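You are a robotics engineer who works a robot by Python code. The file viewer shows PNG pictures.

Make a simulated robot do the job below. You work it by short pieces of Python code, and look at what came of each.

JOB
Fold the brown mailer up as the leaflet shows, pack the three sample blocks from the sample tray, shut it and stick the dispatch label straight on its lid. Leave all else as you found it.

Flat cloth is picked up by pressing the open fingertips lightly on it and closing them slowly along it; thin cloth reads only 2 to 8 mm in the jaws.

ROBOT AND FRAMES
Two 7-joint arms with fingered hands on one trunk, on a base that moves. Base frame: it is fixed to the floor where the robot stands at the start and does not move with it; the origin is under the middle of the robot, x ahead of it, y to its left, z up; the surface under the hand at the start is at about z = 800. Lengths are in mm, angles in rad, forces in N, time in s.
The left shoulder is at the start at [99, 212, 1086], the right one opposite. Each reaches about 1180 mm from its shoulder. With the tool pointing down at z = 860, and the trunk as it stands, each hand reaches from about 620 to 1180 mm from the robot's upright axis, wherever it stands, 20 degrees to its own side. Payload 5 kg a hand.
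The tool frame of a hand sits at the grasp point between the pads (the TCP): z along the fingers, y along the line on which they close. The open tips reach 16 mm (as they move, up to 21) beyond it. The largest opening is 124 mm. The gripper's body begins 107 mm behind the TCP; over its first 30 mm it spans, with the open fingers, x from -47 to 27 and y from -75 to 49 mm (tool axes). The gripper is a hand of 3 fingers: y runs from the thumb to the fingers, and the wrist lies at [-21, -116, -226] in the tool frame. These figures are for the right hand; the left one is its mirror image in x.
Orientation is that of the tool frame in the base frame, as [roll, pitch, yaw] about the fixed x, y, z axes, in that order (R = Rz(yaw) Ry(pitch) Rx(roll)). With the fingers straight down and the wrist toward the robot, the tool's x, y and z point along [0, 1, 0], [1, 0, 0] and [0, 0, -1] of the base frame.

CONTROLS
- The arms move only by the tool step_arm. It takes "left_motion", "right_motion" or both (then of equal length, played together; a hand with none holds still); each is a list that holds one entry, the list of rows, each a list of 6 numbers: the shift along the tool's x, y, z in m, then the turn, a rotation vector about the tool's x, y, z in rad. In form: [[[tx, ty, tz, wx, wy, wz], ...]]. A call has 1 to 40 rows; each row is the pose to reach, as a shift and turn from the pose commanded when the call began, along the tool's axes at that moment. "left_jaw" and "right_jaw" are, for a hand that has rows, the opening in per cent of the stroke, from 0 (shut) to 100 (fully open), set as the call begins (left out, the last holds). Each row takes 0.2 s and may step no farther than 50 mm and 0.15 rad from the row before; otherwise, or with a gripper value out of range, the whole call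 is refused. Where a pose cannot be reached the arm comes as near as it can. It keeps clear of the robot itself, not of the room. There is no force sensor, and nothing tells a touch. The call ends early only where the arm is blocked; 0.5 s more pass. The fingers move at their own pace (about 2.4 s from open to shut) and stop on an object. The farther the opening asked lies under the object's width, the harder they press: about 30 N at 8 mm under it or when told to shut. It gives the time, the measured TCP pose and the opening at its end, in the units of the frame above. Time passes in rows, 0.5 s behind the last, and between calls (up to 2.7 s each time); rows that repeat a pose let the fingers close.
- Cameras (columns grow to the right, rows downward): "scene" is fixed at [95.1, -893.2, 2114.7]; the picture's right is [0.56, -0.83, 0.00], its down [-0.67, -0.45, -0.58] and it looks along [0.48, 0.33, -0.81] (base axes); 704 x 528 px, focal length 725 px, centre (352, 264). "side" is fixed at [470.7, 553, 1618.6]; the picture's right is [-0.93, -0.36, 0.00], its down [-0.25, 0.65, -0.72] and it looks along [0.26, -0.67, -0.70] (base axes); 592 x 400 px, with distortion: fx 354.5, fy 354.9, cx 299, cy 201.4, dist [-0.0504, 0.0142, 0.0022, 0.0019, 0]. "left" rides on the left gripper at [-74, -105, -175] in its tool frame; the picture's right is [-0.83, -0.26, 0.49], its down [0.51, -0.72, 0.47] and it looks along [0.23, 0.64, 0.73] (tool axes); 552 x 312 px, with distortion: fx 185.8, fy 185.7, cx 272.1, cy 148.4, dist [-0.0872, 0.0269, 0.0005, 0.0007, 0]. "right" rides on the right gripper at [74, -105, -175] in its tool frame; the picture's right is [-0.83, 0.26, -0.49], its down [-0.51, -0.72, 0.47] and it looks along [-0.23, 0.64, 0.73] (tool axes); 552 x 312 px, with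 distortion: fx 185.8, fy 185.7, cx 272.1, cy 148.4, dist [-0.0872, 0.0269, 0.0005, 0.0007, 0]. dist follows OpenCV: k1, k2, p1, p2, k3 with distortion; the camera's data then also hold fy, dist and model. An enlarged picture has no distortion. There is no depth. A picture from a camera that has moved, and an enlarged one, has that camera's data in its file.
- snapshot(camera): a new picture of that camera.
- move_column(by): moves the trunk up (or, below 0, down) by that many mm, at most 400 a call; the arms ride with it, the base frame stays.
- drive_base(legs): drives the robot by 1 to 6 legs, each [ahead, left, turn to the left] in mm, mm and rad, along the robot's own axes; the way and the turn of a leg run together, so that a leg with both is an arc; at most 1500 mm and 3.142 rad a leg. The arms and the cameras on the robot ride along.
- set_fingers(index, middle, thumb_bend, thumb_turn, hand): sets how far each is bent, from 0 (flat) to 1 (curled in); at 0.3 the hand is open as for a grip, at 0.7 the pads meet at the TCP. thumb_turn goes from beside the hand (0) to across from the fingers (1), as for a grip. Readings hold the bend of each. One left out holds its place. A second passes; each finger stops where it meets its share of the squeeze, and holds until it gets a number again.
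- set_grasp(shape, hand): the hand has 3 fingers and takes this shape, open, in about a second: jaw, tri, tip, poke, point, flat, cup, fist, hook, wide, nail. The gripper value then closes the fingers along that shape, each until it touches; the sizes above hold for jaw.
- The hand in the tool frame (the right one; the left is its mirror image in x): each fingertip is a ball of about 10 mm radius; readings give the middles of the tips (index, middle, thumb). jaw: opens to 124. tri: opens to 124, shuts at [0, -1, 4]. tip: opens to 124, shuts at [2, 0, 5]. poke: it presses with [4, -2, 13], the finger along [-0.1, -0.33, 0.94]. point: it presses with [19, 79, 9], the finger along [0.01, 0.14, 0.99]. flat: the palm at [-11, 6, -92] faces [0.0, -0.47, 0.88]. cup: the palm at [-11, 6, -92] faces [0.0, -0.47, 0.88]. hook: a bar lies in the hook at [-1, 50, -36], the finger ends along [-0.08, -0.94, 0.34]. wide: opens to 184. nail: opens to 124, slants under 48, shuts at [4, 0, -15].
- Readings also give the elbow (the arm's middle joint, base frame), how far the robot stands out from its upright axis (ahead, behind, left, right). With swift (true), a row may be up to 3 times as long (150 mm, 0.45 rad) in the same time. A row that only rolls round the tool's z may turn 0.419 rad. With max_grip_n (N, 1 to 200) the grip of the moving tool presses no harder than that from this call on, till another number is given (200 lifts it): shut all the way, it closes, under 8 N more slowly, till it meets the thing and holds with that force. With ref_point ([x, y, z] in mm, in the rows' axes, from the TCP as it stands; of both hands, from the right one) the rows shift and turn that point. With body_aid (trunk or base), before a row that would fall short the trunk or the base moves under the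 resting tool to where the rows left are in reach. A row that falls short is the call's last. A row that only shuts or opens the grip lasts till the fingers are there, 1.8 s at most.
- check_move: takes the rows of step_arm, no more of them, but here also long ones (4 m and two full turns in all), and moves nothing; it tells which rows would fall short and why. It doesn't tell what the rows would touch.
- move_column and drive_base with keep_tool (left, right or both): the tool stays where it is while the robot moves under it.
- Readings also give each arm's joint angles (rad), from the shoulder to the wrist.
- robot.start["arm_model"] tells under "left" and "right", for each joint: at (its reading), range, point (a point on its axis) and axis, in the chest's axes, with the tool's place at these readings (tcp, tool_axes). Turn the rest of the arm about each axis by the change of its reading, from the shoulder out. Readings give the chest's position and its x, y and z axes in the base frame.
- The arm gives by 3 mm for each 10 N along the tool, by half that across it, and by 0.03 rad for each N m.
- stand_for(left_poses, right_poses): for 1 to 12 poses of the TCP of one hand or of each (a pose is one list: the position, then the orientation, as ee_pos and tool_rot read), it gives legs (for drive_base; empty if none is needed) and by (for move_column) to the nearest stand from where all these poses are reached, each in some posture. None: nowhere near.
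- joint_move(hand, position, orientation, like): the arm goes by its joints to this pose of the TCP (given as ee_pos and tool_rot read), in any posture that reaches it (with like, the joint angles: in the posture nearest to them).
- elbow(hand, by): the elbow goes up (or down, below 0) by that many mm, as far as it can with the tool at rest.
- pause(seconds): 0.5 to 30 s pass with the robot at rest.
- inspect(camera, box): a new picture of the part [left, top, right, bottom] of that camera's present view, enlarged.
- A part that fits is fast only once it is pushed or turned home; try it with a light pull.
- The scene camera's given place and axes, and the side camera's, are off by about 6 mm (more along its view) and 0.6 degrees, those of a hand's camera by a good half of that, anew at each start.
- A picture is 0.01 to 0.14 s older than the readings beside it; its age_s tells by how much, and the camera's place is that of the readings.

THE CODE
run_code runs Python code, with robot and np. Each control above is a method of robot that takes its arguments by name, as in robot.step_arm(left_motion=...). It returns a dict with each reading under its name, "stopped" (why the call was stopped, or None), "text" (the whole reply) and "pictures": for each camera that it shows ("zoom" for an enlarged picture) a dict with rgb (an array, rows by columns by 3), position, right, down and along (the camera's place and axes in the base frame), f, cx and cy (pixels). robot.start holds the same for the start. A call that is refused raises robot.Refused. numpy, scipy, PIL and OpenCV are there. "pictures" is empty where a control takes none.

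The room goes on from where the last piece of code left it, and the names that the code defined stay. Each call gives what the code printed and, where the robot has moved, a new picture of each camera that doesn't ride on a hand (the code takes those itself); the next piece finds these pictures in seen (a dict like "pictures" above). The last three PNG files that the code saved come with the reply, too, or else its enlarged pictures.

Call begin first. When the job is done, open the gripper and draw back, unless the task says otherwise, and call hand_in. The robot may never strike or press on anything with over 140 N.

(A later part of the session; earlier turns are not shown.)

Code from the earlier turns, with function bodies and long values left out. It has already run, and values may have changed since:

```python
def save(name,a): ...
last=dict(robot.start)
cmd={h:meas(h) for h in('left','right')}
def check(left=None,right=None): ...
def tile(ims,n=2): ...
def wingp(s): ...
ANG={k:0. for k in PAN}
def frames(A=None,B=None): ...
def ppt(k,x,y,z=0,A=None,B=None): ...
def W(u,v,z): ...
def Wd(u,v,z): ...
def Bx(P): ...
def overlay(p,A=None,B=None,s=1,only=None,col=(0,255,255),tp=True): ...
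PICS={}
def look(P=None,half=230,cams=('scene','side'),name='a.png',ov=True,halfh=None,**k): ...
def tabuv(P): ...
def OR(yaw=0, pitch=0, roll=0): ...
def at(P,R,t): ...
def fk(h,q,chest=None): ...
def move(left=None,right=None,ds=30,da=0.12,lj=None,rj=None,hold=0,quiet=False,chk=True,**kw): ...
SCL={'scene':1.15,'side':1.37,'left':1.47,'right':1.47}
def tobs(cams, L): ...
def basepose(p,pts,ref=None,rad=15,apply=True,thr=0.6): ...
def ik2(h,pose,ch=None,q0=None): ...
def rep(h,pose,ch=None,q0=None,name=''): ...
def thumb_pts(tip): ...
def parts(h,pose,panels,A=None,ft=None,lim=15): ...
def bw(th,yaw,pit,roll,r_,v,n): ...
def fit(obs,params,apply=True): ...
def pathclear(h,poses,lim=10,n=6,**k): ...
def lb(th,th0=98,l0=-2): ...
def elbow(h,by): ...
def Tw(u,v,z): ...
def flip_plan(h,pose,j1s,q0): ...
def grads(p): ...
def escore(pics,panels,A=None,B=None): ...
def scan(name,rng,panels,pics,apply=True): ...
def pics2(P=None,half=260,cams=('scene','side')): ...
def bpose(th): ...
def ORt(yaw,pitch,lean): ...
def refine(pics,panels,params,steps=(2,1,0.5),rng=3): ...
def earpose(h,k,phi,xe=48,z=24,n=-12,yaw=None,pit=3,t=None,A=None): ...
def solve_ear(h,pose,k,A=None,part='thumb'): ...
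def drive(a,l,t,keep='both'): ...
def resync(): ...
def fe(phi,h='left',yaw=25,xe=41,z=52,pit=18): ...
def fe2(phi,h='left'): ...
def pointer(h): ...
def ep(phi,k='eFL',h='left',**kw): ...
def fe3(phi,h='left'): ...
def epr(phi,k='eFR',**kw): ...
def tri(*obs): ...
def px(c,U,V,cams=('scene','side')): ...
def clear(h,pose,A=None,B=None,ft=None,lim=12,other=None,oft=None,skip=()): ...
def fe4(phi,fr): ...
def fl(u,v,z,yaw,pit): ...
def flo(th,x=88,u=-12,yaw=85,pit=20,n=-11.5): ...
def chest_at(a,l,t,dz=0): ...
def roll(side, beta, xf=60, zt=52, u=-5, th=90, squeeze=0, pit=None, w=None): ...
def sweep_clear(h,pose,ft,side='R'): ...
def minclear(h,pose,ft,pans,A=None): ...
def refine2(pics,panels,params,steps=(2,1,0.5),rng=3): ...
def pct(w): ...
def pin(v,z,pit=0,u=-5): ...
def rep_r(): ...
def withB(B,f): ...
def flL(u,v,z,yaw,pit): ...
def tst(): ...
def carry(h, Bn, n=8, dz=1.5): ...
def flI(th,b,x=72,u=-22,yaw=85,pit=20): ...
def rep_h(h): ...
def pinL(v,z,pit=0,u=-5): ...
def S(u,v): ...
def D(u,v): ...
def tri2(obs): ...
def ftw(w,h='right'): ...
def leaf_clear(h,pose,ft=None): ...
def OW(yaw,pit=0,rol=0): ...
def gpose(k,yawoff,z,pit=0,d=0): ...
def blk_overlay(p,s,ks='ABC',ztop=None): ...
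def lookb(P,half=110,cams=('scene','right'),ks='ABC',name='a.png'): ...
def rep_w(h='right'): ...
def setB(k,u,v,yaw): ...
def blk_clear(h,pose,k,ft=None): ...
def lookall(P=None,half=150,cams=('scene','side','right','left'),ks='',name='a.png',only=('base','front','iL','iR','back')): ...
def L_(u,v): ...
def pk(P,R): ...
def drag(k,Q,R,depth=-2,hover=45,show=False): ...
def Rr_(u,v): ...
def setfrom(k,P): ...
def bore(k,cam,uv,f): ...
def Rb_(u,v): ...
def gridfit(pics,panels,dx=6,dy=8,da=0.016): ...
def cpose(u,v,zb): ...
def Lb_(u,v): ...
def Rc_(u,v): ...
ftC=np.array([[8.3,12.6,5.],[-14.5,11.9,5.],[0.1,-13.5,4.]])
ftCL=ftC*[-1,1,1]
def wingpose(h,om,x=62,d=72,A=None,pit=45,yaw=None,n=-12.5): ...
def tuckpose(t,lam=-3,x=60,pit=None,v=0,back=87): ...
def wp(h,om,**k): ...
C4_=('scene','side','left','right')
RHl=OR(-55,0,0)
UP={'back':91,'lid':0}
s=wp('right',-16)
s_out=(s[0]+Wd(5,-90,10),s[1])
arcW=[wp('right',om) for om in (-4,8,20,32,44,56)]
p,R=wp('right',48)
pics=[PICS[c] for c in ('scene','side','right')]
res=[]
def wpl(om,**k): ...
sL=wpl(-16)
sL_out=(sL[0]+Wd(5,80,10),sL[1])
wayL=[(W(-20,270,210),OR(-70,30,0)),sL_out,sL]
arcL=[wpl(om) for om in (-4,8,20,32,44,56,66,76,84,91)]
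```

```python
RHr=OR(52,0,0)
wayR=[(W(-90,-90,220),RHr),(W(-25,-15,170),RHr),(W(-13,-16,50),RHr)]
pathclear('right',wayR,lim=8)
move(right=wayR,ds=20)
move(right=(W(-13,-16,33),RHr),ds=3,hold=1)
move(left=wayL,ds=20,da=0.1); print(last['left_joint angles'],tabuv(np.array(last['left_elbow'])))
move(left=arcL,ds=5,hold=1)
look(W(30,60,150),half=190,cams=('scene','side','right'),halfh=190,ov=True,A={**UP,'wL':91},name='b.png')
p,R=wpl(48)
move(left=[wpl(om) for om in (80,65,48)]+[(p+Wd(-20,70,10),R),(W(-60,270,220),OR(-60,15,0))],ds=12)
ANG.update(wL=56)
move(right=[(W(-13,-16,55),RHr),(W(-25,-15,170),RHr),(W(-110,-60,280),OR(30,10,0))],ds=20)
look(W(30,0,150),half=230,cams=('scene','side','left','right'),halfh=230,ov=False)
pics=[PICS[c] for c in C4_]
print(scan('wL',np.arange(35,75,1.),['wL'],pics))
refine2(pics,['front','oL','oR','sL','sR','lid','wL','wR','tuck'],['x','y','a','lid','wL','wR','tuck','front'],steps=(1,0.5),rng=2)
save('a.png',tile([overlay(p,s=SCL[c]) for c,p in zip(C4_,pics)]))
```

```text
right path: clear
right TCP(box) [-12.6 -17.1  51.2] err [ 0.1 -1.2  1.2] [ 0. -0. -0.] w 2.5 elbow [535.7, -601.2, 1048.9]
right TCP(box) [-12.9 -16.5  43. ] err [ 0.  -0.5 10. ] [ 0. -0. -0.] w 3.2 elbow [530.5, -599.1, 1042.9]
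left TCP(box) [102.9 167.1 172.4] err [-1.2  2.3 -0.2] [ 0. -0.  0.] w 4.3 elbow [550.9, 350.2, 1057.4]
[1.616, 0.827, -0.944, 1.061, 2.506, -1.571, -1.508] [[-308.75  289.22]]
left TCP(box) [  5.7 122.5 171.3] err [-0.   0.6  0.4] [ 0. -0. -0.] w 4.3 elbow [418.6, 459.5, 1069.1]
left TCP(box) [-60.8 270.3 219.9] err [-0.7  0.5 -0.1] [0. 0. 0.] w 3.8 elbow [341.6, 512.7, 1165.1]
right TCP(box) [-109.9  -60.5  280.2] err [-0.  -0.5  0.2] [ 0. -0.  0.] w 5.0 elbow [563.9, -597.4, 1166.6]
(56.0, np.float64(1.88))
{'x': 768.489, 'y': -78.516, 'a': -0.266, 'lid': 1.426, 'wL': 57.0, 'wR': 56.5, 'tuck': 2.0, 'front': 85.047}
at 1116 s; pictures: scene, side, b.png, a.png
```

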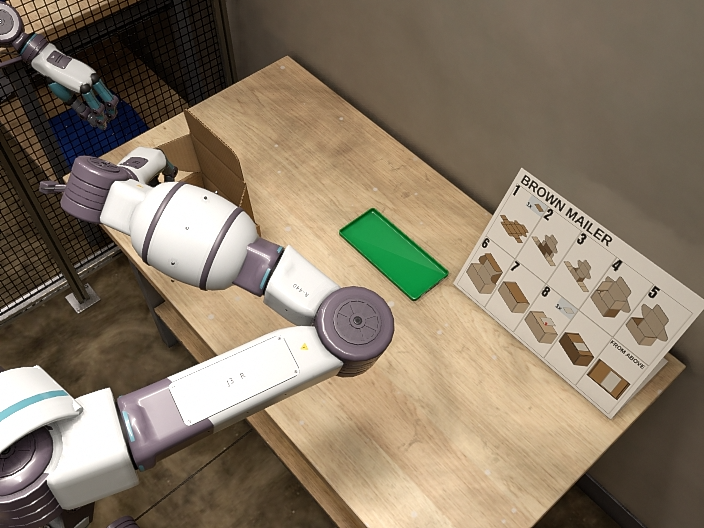

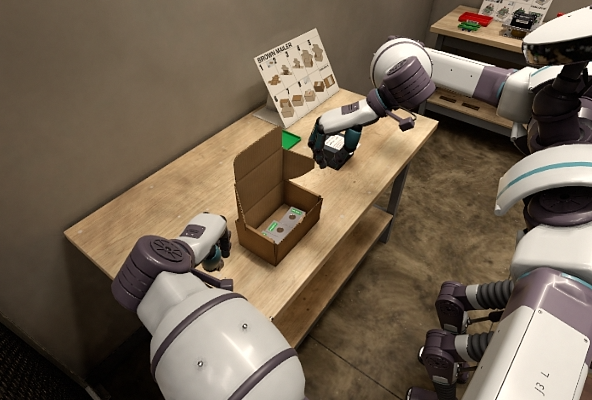

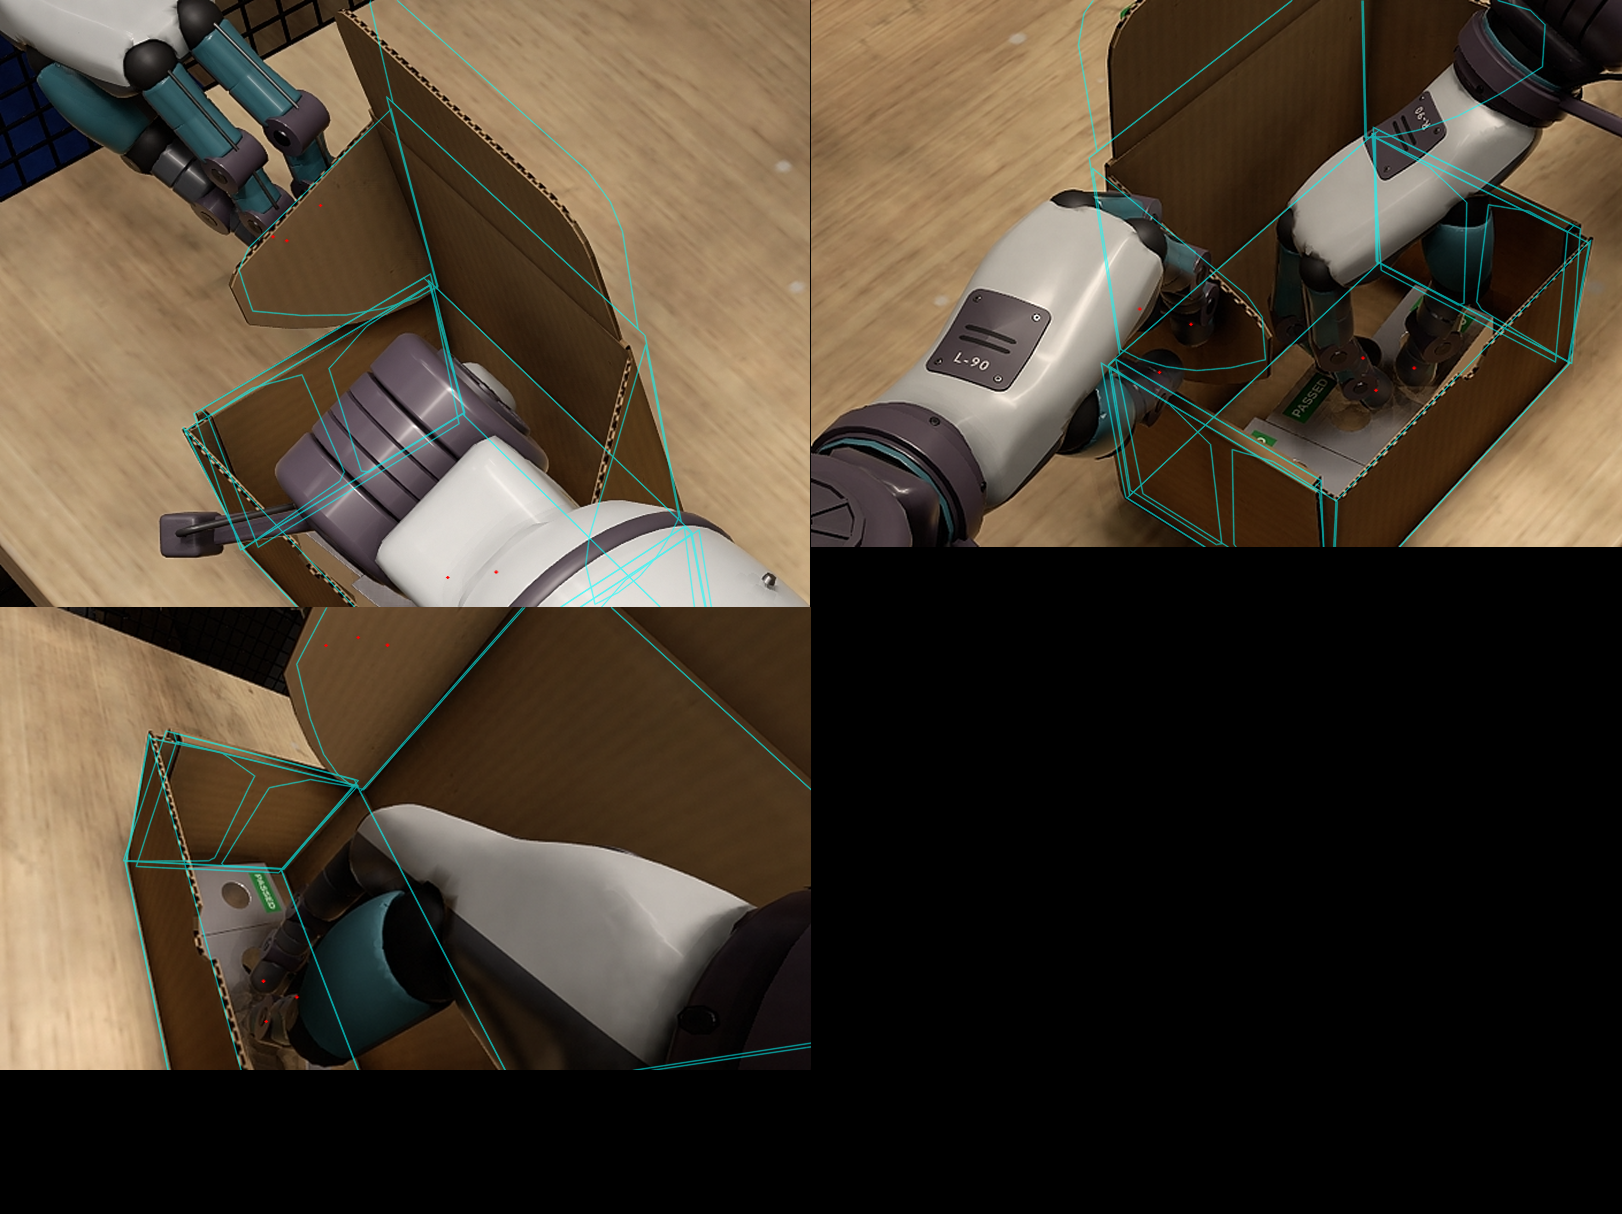

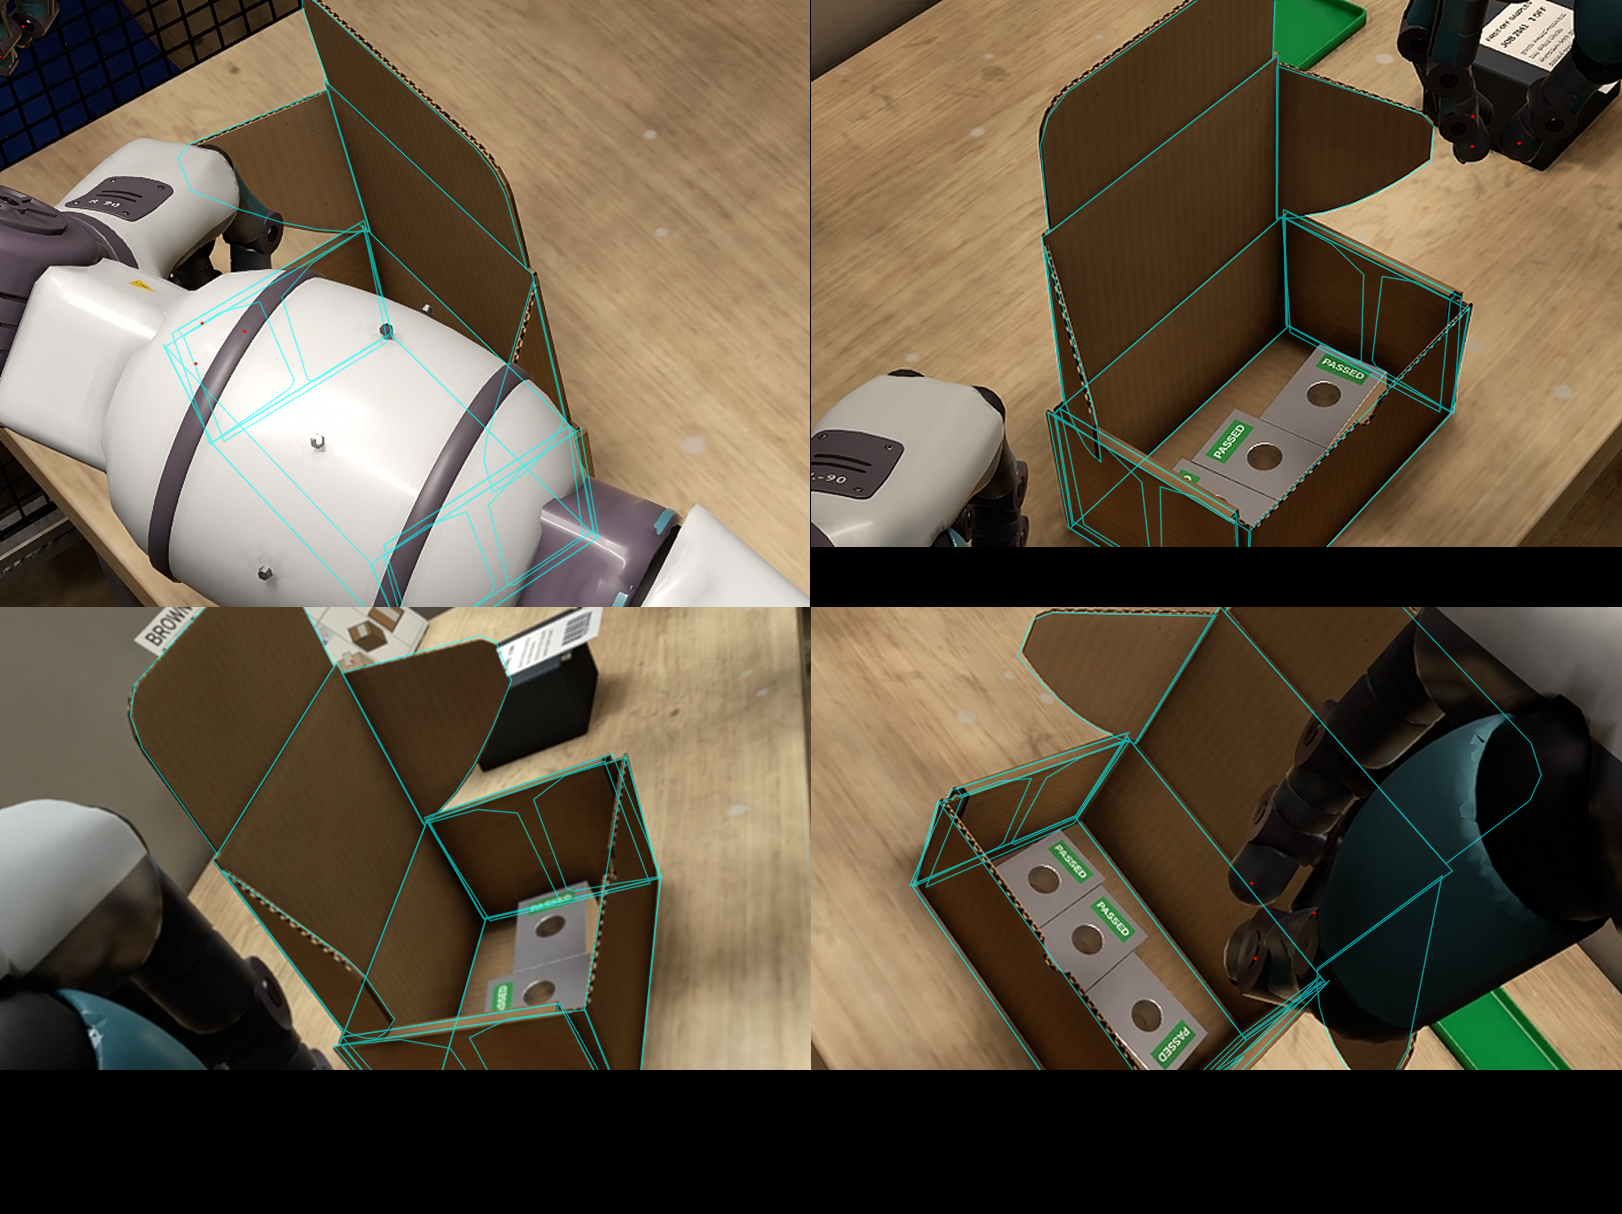

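```python
def tp(t,lam,pit,x=60): 
    A={'back':90,'lid':lam,'tuck':t}; return at(ppt('tuck',x,0,0,A=A),OR(0,pit,0),[-2,0,4.3]),A
TS=[(2,2.5,12),(8,7,28),(20,7,42),(33,5,50),(47,4,57),(62,3,64),(77,3,71),(92,3,78)]
g0=tp(*TS[0])[0]; g_up=(g0[0]-g0[1][:,2]*55,g0[1])
wayR=[(W(-70,-30,370),OR(10,12,0)),g_up]
move(right=cmd['right'],rj=30,hold=4,quiet=True)
pathclear('right',wayR+[g0],lim=6)
for s_ in TS:
    ps,A=tp(*s_); print(s_,Bx(ps[0]).round(),clear('right',ps,A=A,ft=ftC,lim=10,other=cmd['left']))
print(check(right=wayR+[tp(*s_)[0] for s_ in TS]))
```

```text
right path: clear
(2, 2.5, 12) [ 56.   2. 298.] tuck:middle3:1
(8, 7, 28) [ 34.   2. 295.] tuck:middle3:1
(20, 7, 42) [ 21.   2. 290.] tuck:index2:1
(33, 5, 50) [ 15.   2. 284.] tuck:middle3:1
(47, 4, 57) [  8.   2. 274.] tuck:middle3:1
(62, 3, 64) [  2.   2. 261.] tuck:middle3:1
(77, 3, 71) [ -3.   2. 246.] tuck:middle3:1
(92, 3, 78) [ -4.   2. 230.] tuck:middle3:0
right hand would fall short: row 9, 10 (row 9: joint 2, 6 at its end (1 is at the shoulder); short by 4.0 mm and 0.035 rad; another posture of the arm reaches the last pose; with body_aid the robot looks for a place from which the rows are in reach)
right fingertips at the last pose, as now bent (base frame): [[778.0, -71.0, 1057.0], [770.0, -94.0, 1057.0], [762.0, -76.0, 1002.0]]
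at 1117 s; pictures: scene, side
```

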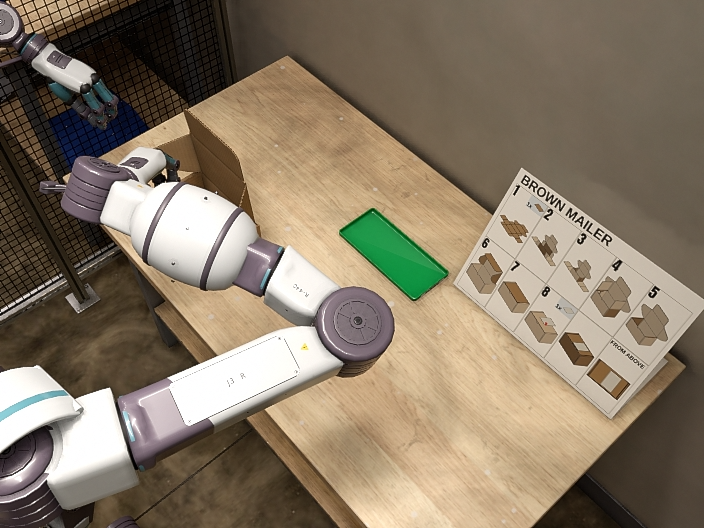

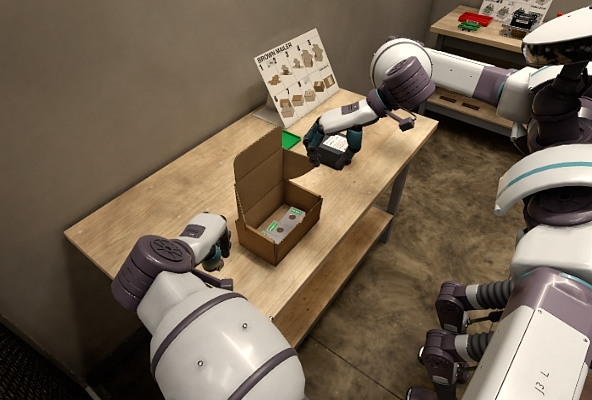

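```python
def sidepose(h,om,lam,x=40,d=95,roll=28,pit=15,yaw=8):
    k='wR' if h=='right' else 'wL'; sg=1 if h=='right' else -1; ft=ftC if h=='right' else ftCL
    A={'back':90,'lid':lam,k:om}; P=ppt(k,x,sg*(d-65),-12,A=A); R=OR(sg*yaw,pit,sg*roll)
    ps=at(P,R,ft[0]); nrm=frames(A)[k][:3,2]
    for _ in range(3): ps=(ps[0]+nrm*minclear(h,ps,ft,[k],A),R)
    return ps
ps=sidepose('right',92,0); print(Bx(ps[0]),Bx(ps[0]+ps[1]@[-21,-116,-226]))
for om,lam in ((50,2),(70,2),(92,2),(92,25),(91,45),(91,58)):
    A={'back':90,'lid':lam,'wR':om,'wL':om,'tuck':58}; ps=sidepose('right',om,lam); print(om,lam,Bx(ps[0]).round(),parts('right',ps,['wR','lid','tuck','oR','sR'],A=A,ft=ftC,lim=8))
for st in [(-100,0,0),(-170,60,0),(-170,120,-0.1)]:
    ch=chest_at(*st); print(st)
    for h in ('right','left'):
        q=np.array(last[h+'_joint angles'])
        for i in (0,4,7): q=rep(h,tp(*TS[i])[0],ch,q,f't{TS[i][0]}')
        for om,lam in ((50,2),(91,58)): q=rep(h,sidepose(h,om,lam),ch,q,f's{lam}')
        if h=='left': print('     elbow table',tabuv(fk(h,q,ch)[2][3]).round())
```

```text
[  14.42 -116.66  196.79] [-139.58 -246.28  353.17]
50 2 [  39. -154.  196.] {'wR:thumb2': 0, 'wR:thumb3': 0}
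70 2 [  18. -133.  196.] {'wR:index3': 2, 'wR:thumb2': 2, 'wR:thumb3': 0}
92 2 [  11. -117.  195.] {'wR:index3': 0}
92 25 [ -22. -117.  171.] {'wR:index3': 0}
91 45 [ -41. -117.  141.] {'wR:index3': 0}
91 58 [ -47. -117.  118.] {'wR:index3': 0, 'oR:index3': 4, 'oR:thumb3': -1, 'sR:index3': 4, 'sR:thumb3': -1}
(-100, 0, 0)
t2       r e0 [ 2.27  0.23 -1.59  1.62  0.89 -1.56  1.54] elb [-154. -459.  482.] wr [-104.  -19.  495.]
t47      r e0 [ 2.15  0.18 -1.84  1.92 -0.03 -1.89  1.82] elb [-148. -436.  416.] wr [-244.  -19.  300.]
t92      r e0 [ 1.64  0.22 -1.61  1.82 -0.91 -1.75  1.51] elb [-196. -459.  190.] wr [-248.  -19.  163.]
s2       r e0 [ 1.58  0.7  -1.05  2.04  0.55 -1.2   1.46] elb [-246. -687.  225.] wr [-115. -284.  352.]
s58      r e0 [ 1.37  0.63 -1.06  2.18  0.3  -1.3   1.54] elb [-278. -664.  145.] wr [-201. -247.  274.]
t2       l e0 [ 2.    0.82 -1.24  1.9   0.92 -1.3   0.92] elb [-391.  340.  378.] wr [-104.   23.  495.]
t47      l e0 [ 1.49  1.   -1.13  2.26 -0.29 -1.02  1.45] elb [-502.  380.  251.] wr [-244.   23.  300.]
t92      l e0 [ 1.09  0.9  -0.95  2.15 -1.08 -0.9   1.8 ] elb [-553.  344.  140.] wr [-248.   23.  163.]
s2       l e0 [ 1.51  1.1  -0.9   1.71  1.5  -0.76  0.4 ] elb [-536.  404.  285.] wr [-115.  284.  352.]
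s58      l e0 [ 1.22  1.2  -0.8   1.95  1.31 -0.61  0.56] elb [-609.  418.  267.] wr [-201.  247.  274.]
     elbow table [[-595.  353.]]
(-170, 60, 0)
t2       r e0 [ 2.18  0.3  -1.5   1.51  0.82 -1.49  1.36] elb [-228. -442.  445.] wr [-104.  -19.  495.]
t47      r e0 [ 1.82  0.33 -1.48  1.86 -0.33 -1.64  1.49] elb [-245. -462.  277.] wr [-244.  -19.  300.]
t92      r e0 [ 1.49  0.31 -1.37  1.76 -1.   -1.47  1.51] elb [-306. -458.  139.] wr [-248.  -19.  163.]
s2       r e0 [ 1.42  0.64 -0.77  1.87  0.61 -1.16  1.15] elb [-341. -619.  171.] wr [-115. -284.  352.]
s58      r e0 [ 1.37  0.7  -0.98  2.04  0.42 -1.13  1.41] elb [-364. -643.  161.] wr [-201. -247.  274.]
t2       l e0 [ 2.01  0.64 -1.25  1.68  0.88 -1.28  0.88] elb [-404.  327.  376.] wr [-104.   23.  495.]
t47      l e0 [ 1.66  0.83 -1.28  2.07 -0.29 -1.04  1.49] elb [-497.  386.  264.] wr [-244.   23.  300.]
t92      l e0 [ 1.28  0.75 -1.09  1.97 -1.05 -0.93  1.79] elb [-546.  351.  141.] wr [-248.   23.  163.]
s2       l e0 [ 1.7   0.94 -1.09  1.55  1.46 -0.73  0.45] elb [-533.  419.  297.] wr [-115.  284.  352.]
s58      l e0 [ 1.43  1.03 -0.97  1.81  1.22 -0.66  0.64] elb [-600.  437.  248.] wr [-201.  247.  274.]
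     elbow table [[-586.  372.]]
(-170, 120, -0.1)
t2       r e0 [ 2.16  0.28 -1.46  1.51  0.81 -1.45  1.28] elb [-261. -429.  435.] wr [-104.  -19.  495.]
t47      r e0 [ 1.98  0.34 -1.66  1.88 -0.21 -1.6   1.66] elb [-269. -460.  343.] wr [-244.  -19.  300.]
t92      r e0 [ 1.55  0.32 -1.45  1.78 -0.95 -1.45  1.58] elb [-330. -455.  162.] wr [-248.  -19.  163.]
s2       r e0 [ 1.58  0.69 -0.98  1.81  0.73 -1.01  1.17] elb [-373. -621.  227.] wr [-115. -284.  352.]
s58      r e0 [ 1.4   0.69 -0.99  2.    0.5  -1.06  1.32] elb [-411. -622.  165.] wr [-201. -247.  274.]
t2       l e0 [ 2.03  0.68 -1.28  1.71  0.85 -1.32  0.98] elb [-373.  358.  385.] wr [-104.   23.  495.]
t47      l e0 [ 1.71  0.85 -1.35  2.1  -0.3  -1.17  1.53] elb [-448.  416.  279.] wr [-244.   23.  300.]
t92      l e0 [ 1.34  0.78 -1.19  2.   -1.01 -1.09  1.76] elb [-494.  392.  162.] wr [-248.   23.  163.]
s2       l e0 [ 1.58  0.99 -0.95  1.65  1.29 -0.77  0.61] elb [-513.  463.  277.] wr [-115.  284.  352.]
s58      l e0 [ 1.34  1.08 -0.89  1.9   1.05 -0.68  0.83] elb [-574.  484.  244.] wr [-201.  247.  274.]
     elbow table [[-559.  418.]]
at 1117 s; pictures: none, as the robot has not moved
```

```python
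drive(-170,80,-0.05,'both')
print(tabuv(np.array(last['left_elbow'])),last['stands out'])
print(check(right=wayR+[tp(*s_)[0] for s_ in TS]))
move(right=wayR+[g0],ds=18,da=0.1); print(last['right_joint angles'])
look(W(50,0,260),half=130,cams=('scene','side','left','right'),halfh=130,ov=True)
```

```text
None [-68.3, -41.4, -0.168] [ 0.13 -1.51 -1.7 ] [-0.21 -1.88  1.2 ]
[[-541.43  399.91]] [845.0, 273.0, 707.0, 532.0]
every row is in reach
right fingertips at the last pose, as now bent (base frame): [[778.0, -70.0, 1056.0], [770.0, -94.0, 1057.0], [762.0, -75.0, 1001.0]]
right TCP(box) [ 56.2   0.8 297.2] err [ 0.1 -1.3 -1. ] [-0. -0. -0.] w 37.0 elbow [426.5, -430.3, 1192.7]
[2.066, 0.257, -1.323, 1.506, 0.698, -1.557, 1.239]
at 1126 s; pictures: scene, side, a.png
```

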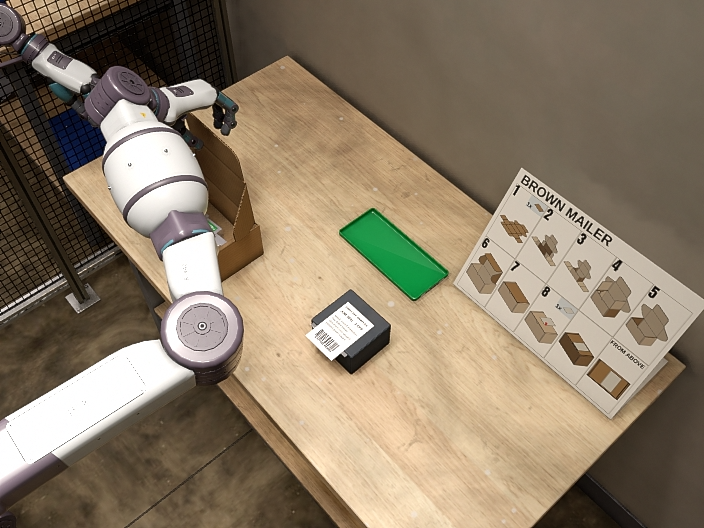

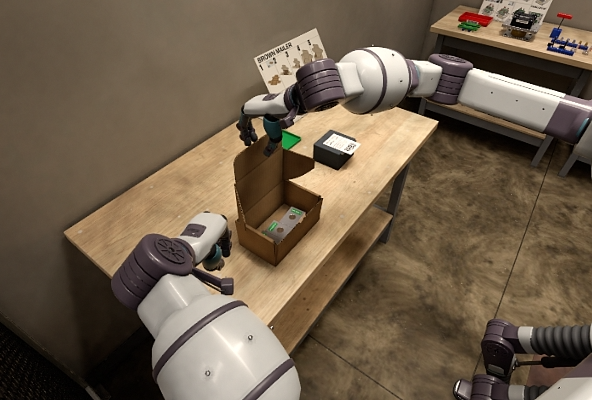

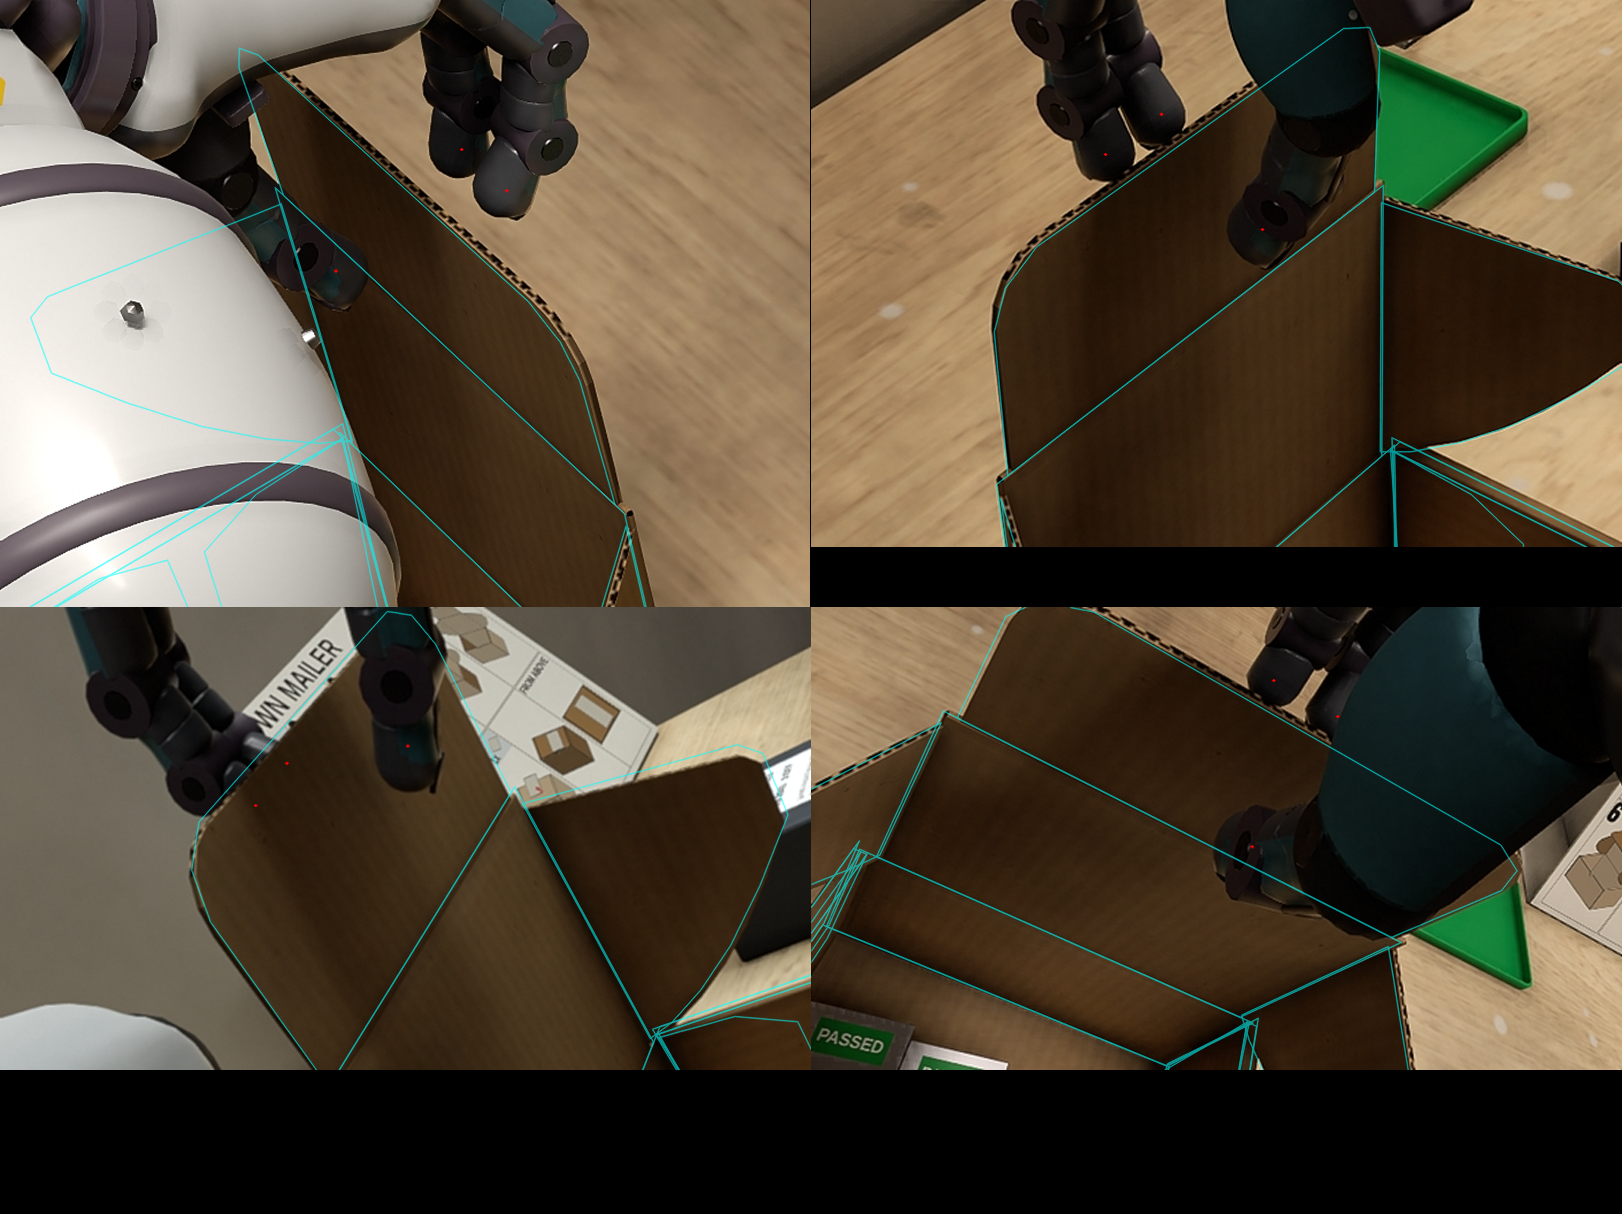

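```python
move(right=cmd['right'],rj=0,hold=6,max_grip_n=16,quiet=True); rep_h('right')
for s_ in TS[1:5]:
    ps,A=tp(*s_); move(right=ps,ds=4,da=0.05,quiet=True); rep_h('right')
look(W(30,0,200),half=170,cams=('scene','side','left'),halfh=170,ov=True,A=A)
```

```text
right tips [[66.0, 9.0, 294.0], [65.0, -15.0, 296.0], [47.0, 0.0, 293.0]] w 0.0 err [ 0.2 -1.3 -1. ] [0.7, 0.7, 0.7, 1.0]
right tips [[43.0, 10.0, 296.0], [43.0, -14.0, 297.0], [26.0, 1.0, 289.0]] w 0.0 err [-0.1 -0.7  1. ] [0.7, 0.7, 0.7, 1.0]
right tips [[29.0, 10.0, 294.0], [30.0, -14.0, 295.0], [15.0, 2.0, 283.0]] w 0.0 err [-1.2  0.3  1.5] [0.7, 0.7, 0.7, 1.0]
right tips [[23.0, 11.0, 290.0], [23.0, -13.0, 290.0], [10.0, 2.0, 277.0]] w 0.0 err [-2.3  0.3  2.5] [0.7, 0.7, 0.7, 1.0]
right tips [[14.0, 11.0, 283.0], [14.0, -14.0, 283.0], [3.0, 1.0, 269.0]] w 0.0 err [-3.  0.  4.] [0.7, 0.7, 0.7, 1.0]
at 1134 s; pictures: scene, side, a.png
```

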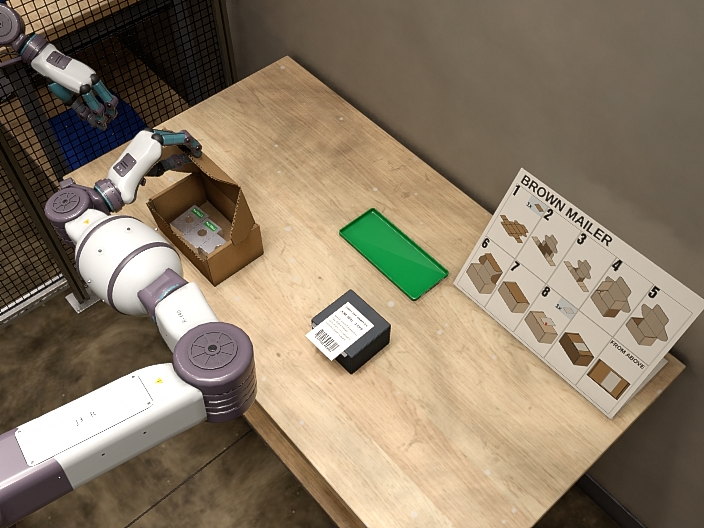

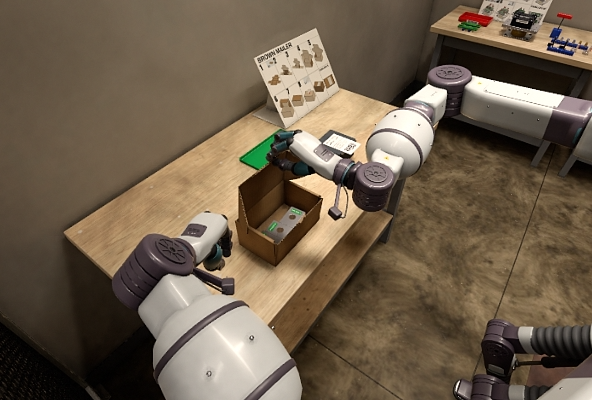

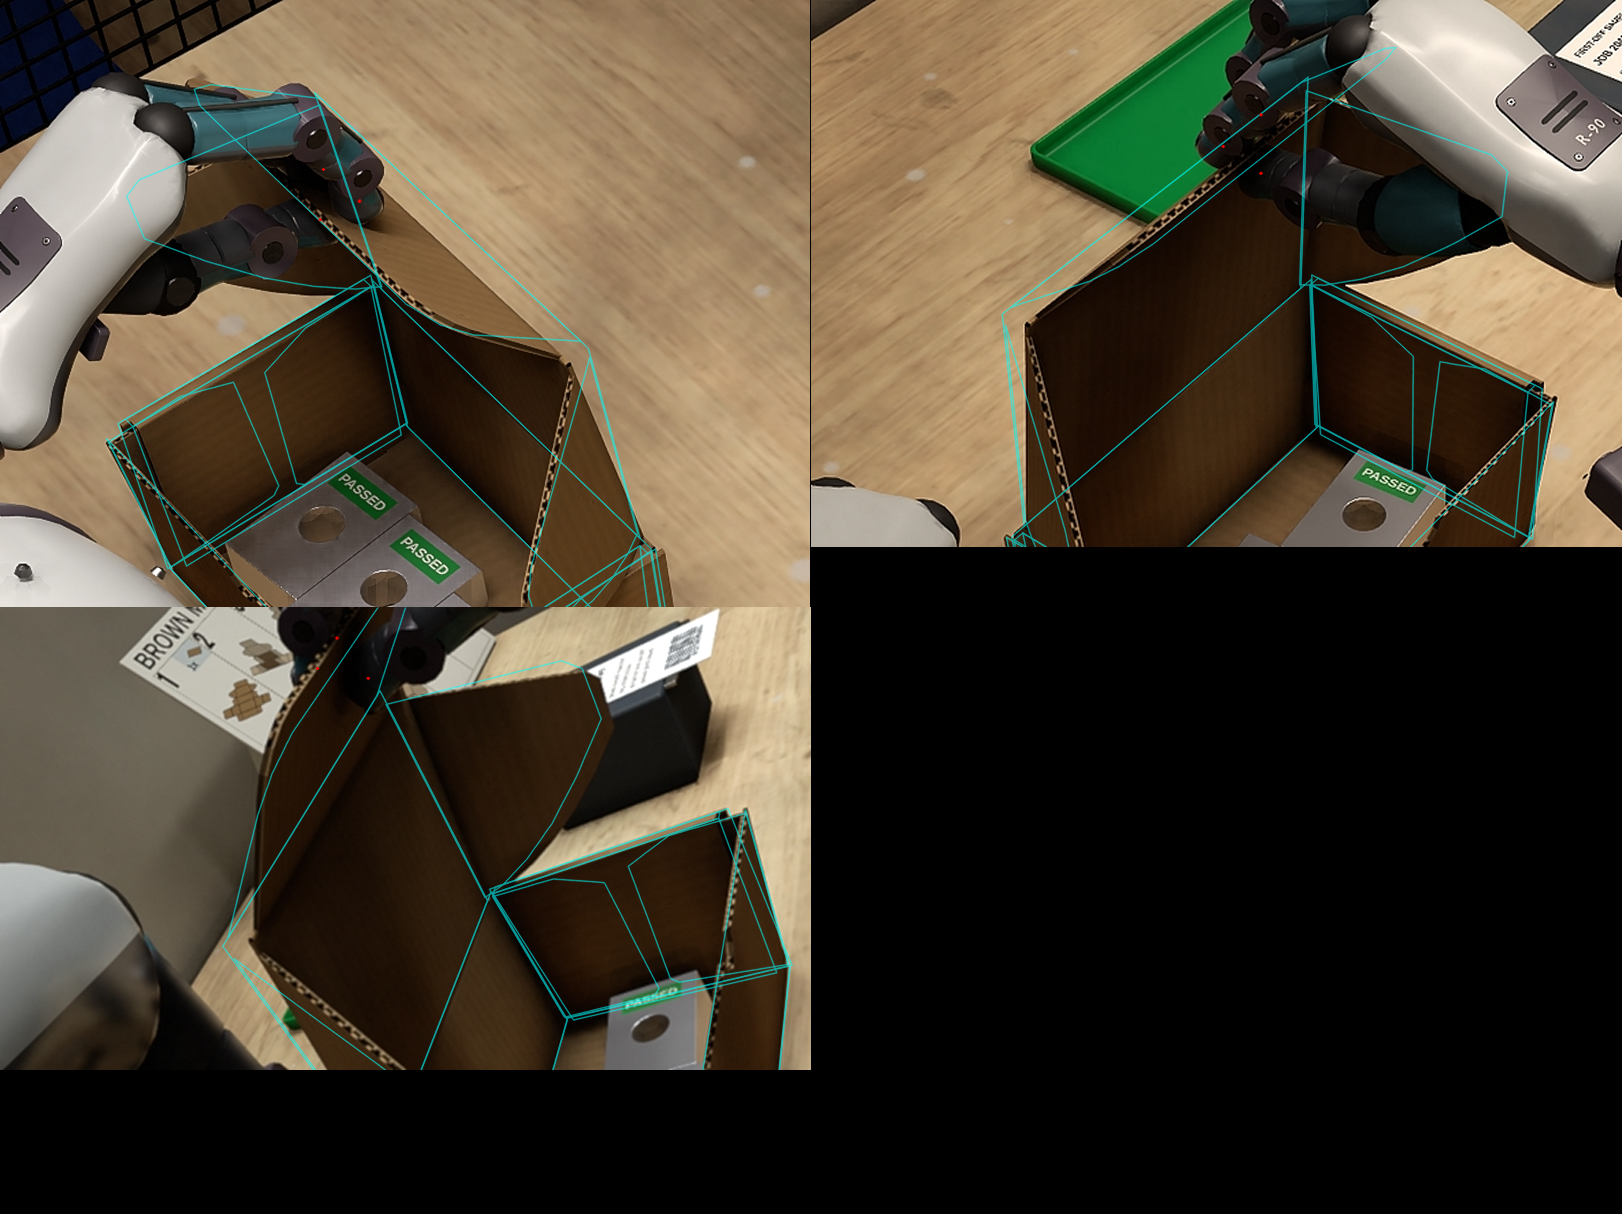

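```python
for s_ in [(62,2,64),(77,1.5,71),(92,1.5,78)]:
    ps,A=tp(*s_); move(right=ps,ds=4,da=0.05,quiet=True); rep_h('right')
print(last['right_elbow'],last['right_joint angles'])
look(W(30,0,190),half=170,cams=('scene','side','left'),halfh=170,ov=False)
pics=[PICS[c] for c in ('scene','side','left')]
best=max((escore(pics,['lid','wL','wR','tuck'],{'back':b,'lid':l,'tuck':t},None),b,l,t) for b in (86,88,90) for l in np.arange(-2,12,2.) for t in np.arange(70,100,3.)); print(best)
save('a.png',tile([overlay(p,s=SCL[c],A=dict(back=best[1],lid=best[2],tuck=best[3])) for c,p in zip(('scene','side','left'),pics)]))
```

```text
right tips [[11.0, 10.0, 271.0], [11.0, -15.0, 273.0], [2.0, 1.0, 257.0]] w 0.0 err [-1.5 -0.8  4. ] [0.7, 0.7, 0.7, 1.0]
right tips [[5.0, 11.0, 255.0], [4.0, -14.0, 257.0], [-2.0, 2.0, 239.0]] w 0.7 err [-2.7  0.5  2.5] [0.7, 0.71, 0.69, 1.0]
right tips [[4.0, 12.0, 239.0], [3.0, -14.0, 240.0], [-2.0, 3.0, 222.0]] w 0.1 err [-2.2  0.9  1.4] [0.7, 0.71, 0.7, 1.0]
[411.8, -435.9, 1109.1] [1.925, 0.276, -1.874, 1.766, -0.642, -1.768, 1.824]
(np.float64(44.09142977344183), 88, np.float64(6.0), np.float64(88.0))
at 1138 s; pictures: scene, side, a.png
```

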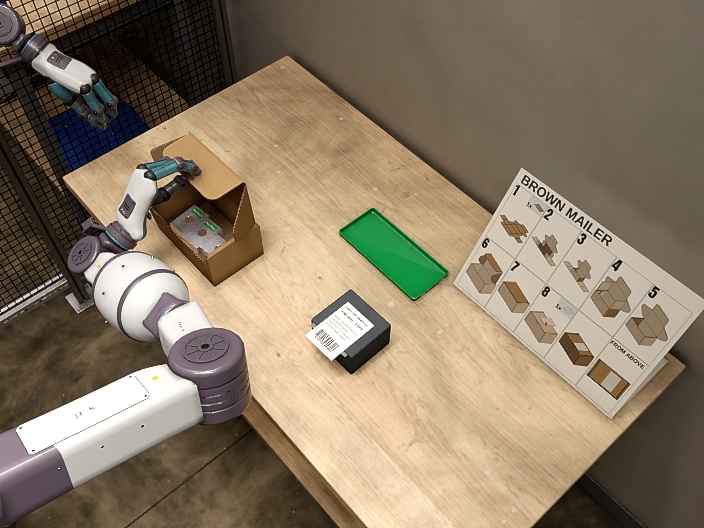

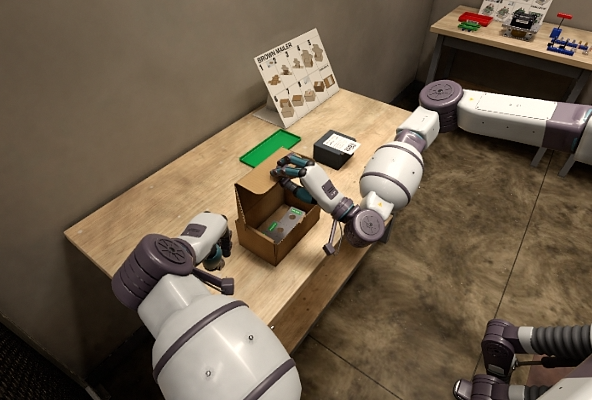

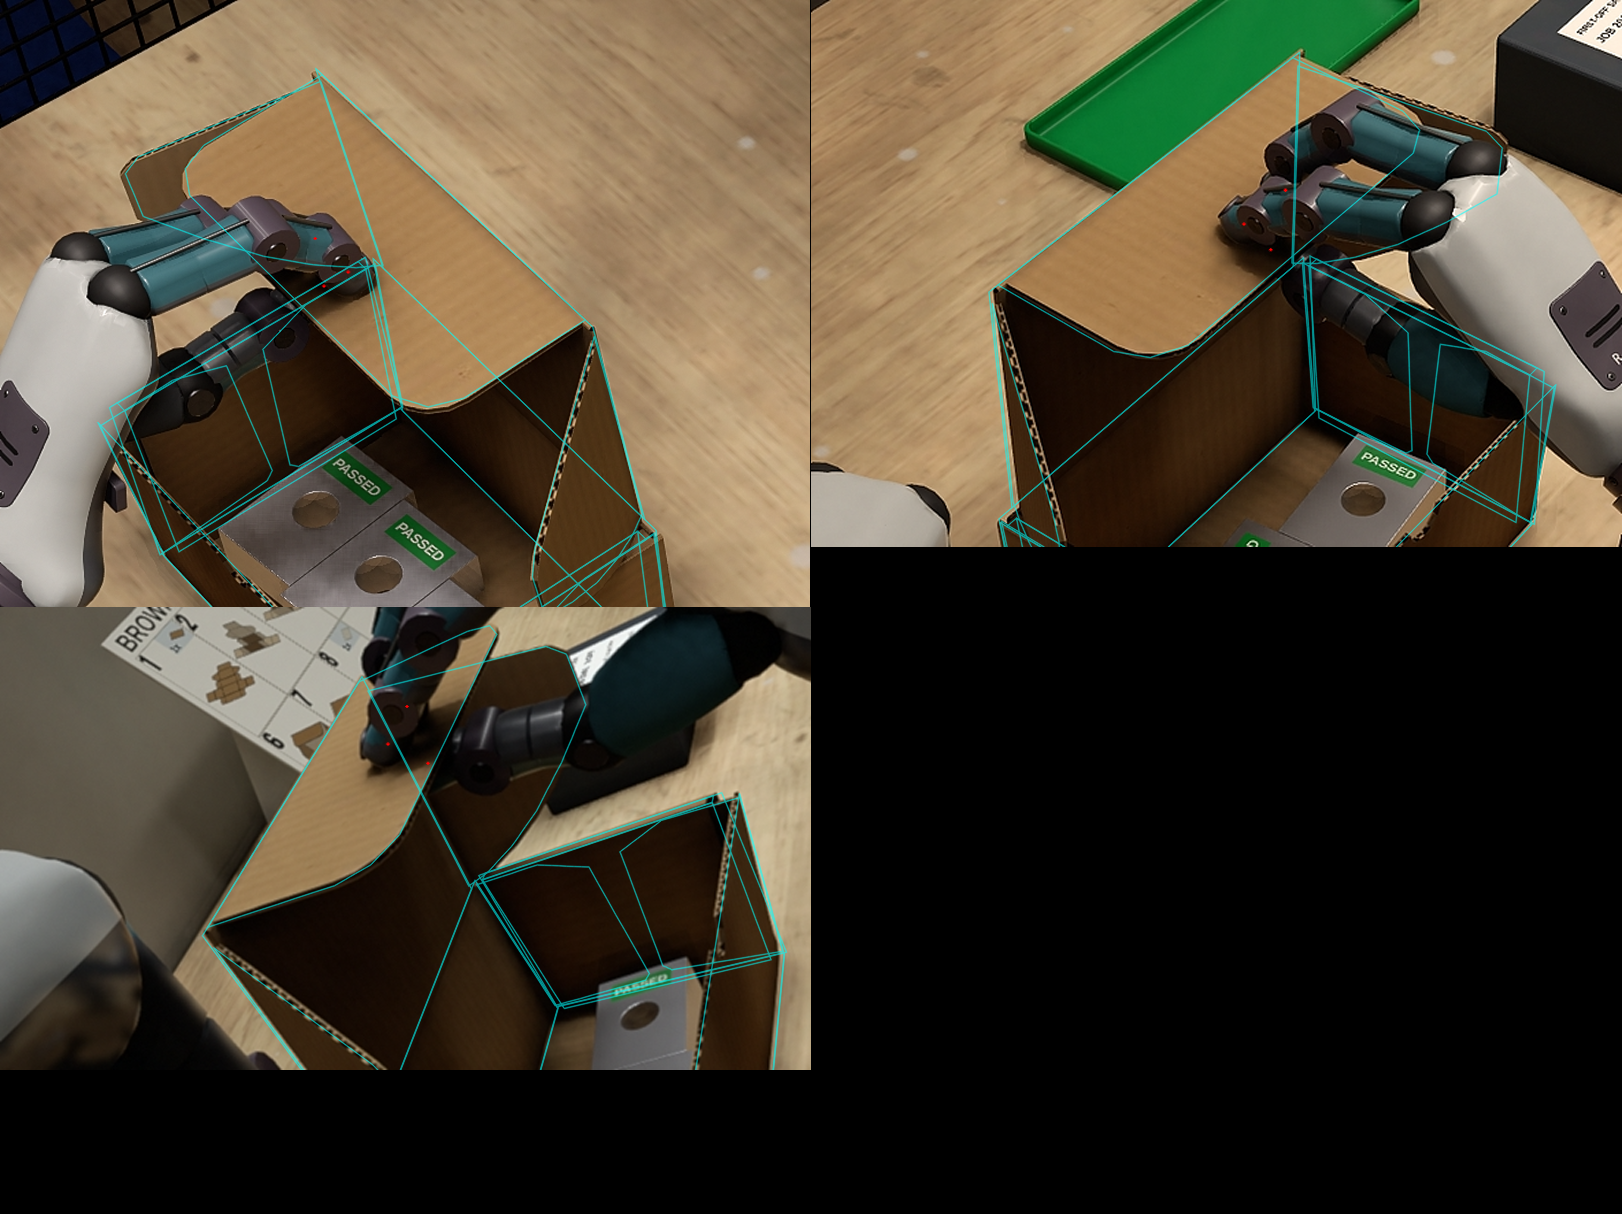

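```python
for s_ in [(99,1.5,82),(85,1.5,76),(72,2,70),(62,2,64)]:
    ps,A=tp(*s_); move(right=ps,ds=4,da=0.05,quiet=True)
rep_h('right')
move(right=cmd['right'],rj=28,hold=4,quiet=True)
p,R=cmd['right']
move(right=[(p-R[:,2]*60,R),(W(-110,-120,290),OR(15,35,10)),(W(-40,-250,240),OR(8,15,28))],ds=18,da=0.1,rj=28)
move(right=cmd['right'],rj=3,hold=3,quiet=True)
look(W(20,0,150),half=220,cams=C4_,halfh=220,ov=False)
pics=[PICS[c] for c in C4_]
best=max((escore(pics,['lid','wL','wR','tuck'],{'back':b,'lid':l,'tuck':t},None),b,l,t) for b in (87,89,91) for l in np.arange(-2,10,2.) for t in np.arange(50,72,3.)); print(best)
ANG.update(back=best[1],lid=best[2],tuck=best[3])
refine2(pics,['front','oL','oR','sL','sR','lid','wL','wR','tuck'],['x','y','a','lid','wL','wR','tuck','front'],steps=(1,0.5),rng=2)
save('a.png',tile([overlay(p,s=SCL[c]) for c,p in zip(C4_,pics)]))
```

```text
right tips [[13.0, 11.0, 266.0], [13.0, -13.0, 268.0], [3.0, 3.0, 252.0]] w 0.0 err [ 0.4 -0.4 -0.1] [0.7, 0.7, 0.7, 1.0]
right TCP(box) [ -40.3 -249.3  239.9] err [-0.1  0.7 -0.1] [0. 0. 0.] w 34.2 elbow [167.1, -702.1, 1163.4]
(np.float64(67.26817947837827), 91, np.float64(0.0), np.float64(62.0))
{'x': 768.489, 'y': -79.516, 'a': -0.252, 'lid': 0.0, 'wL': 57.0, 'wR': 56.0, 'tuck': 64.0, 'front': 85.047}
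at 1152 s; pictures: scene, side, a.png
```

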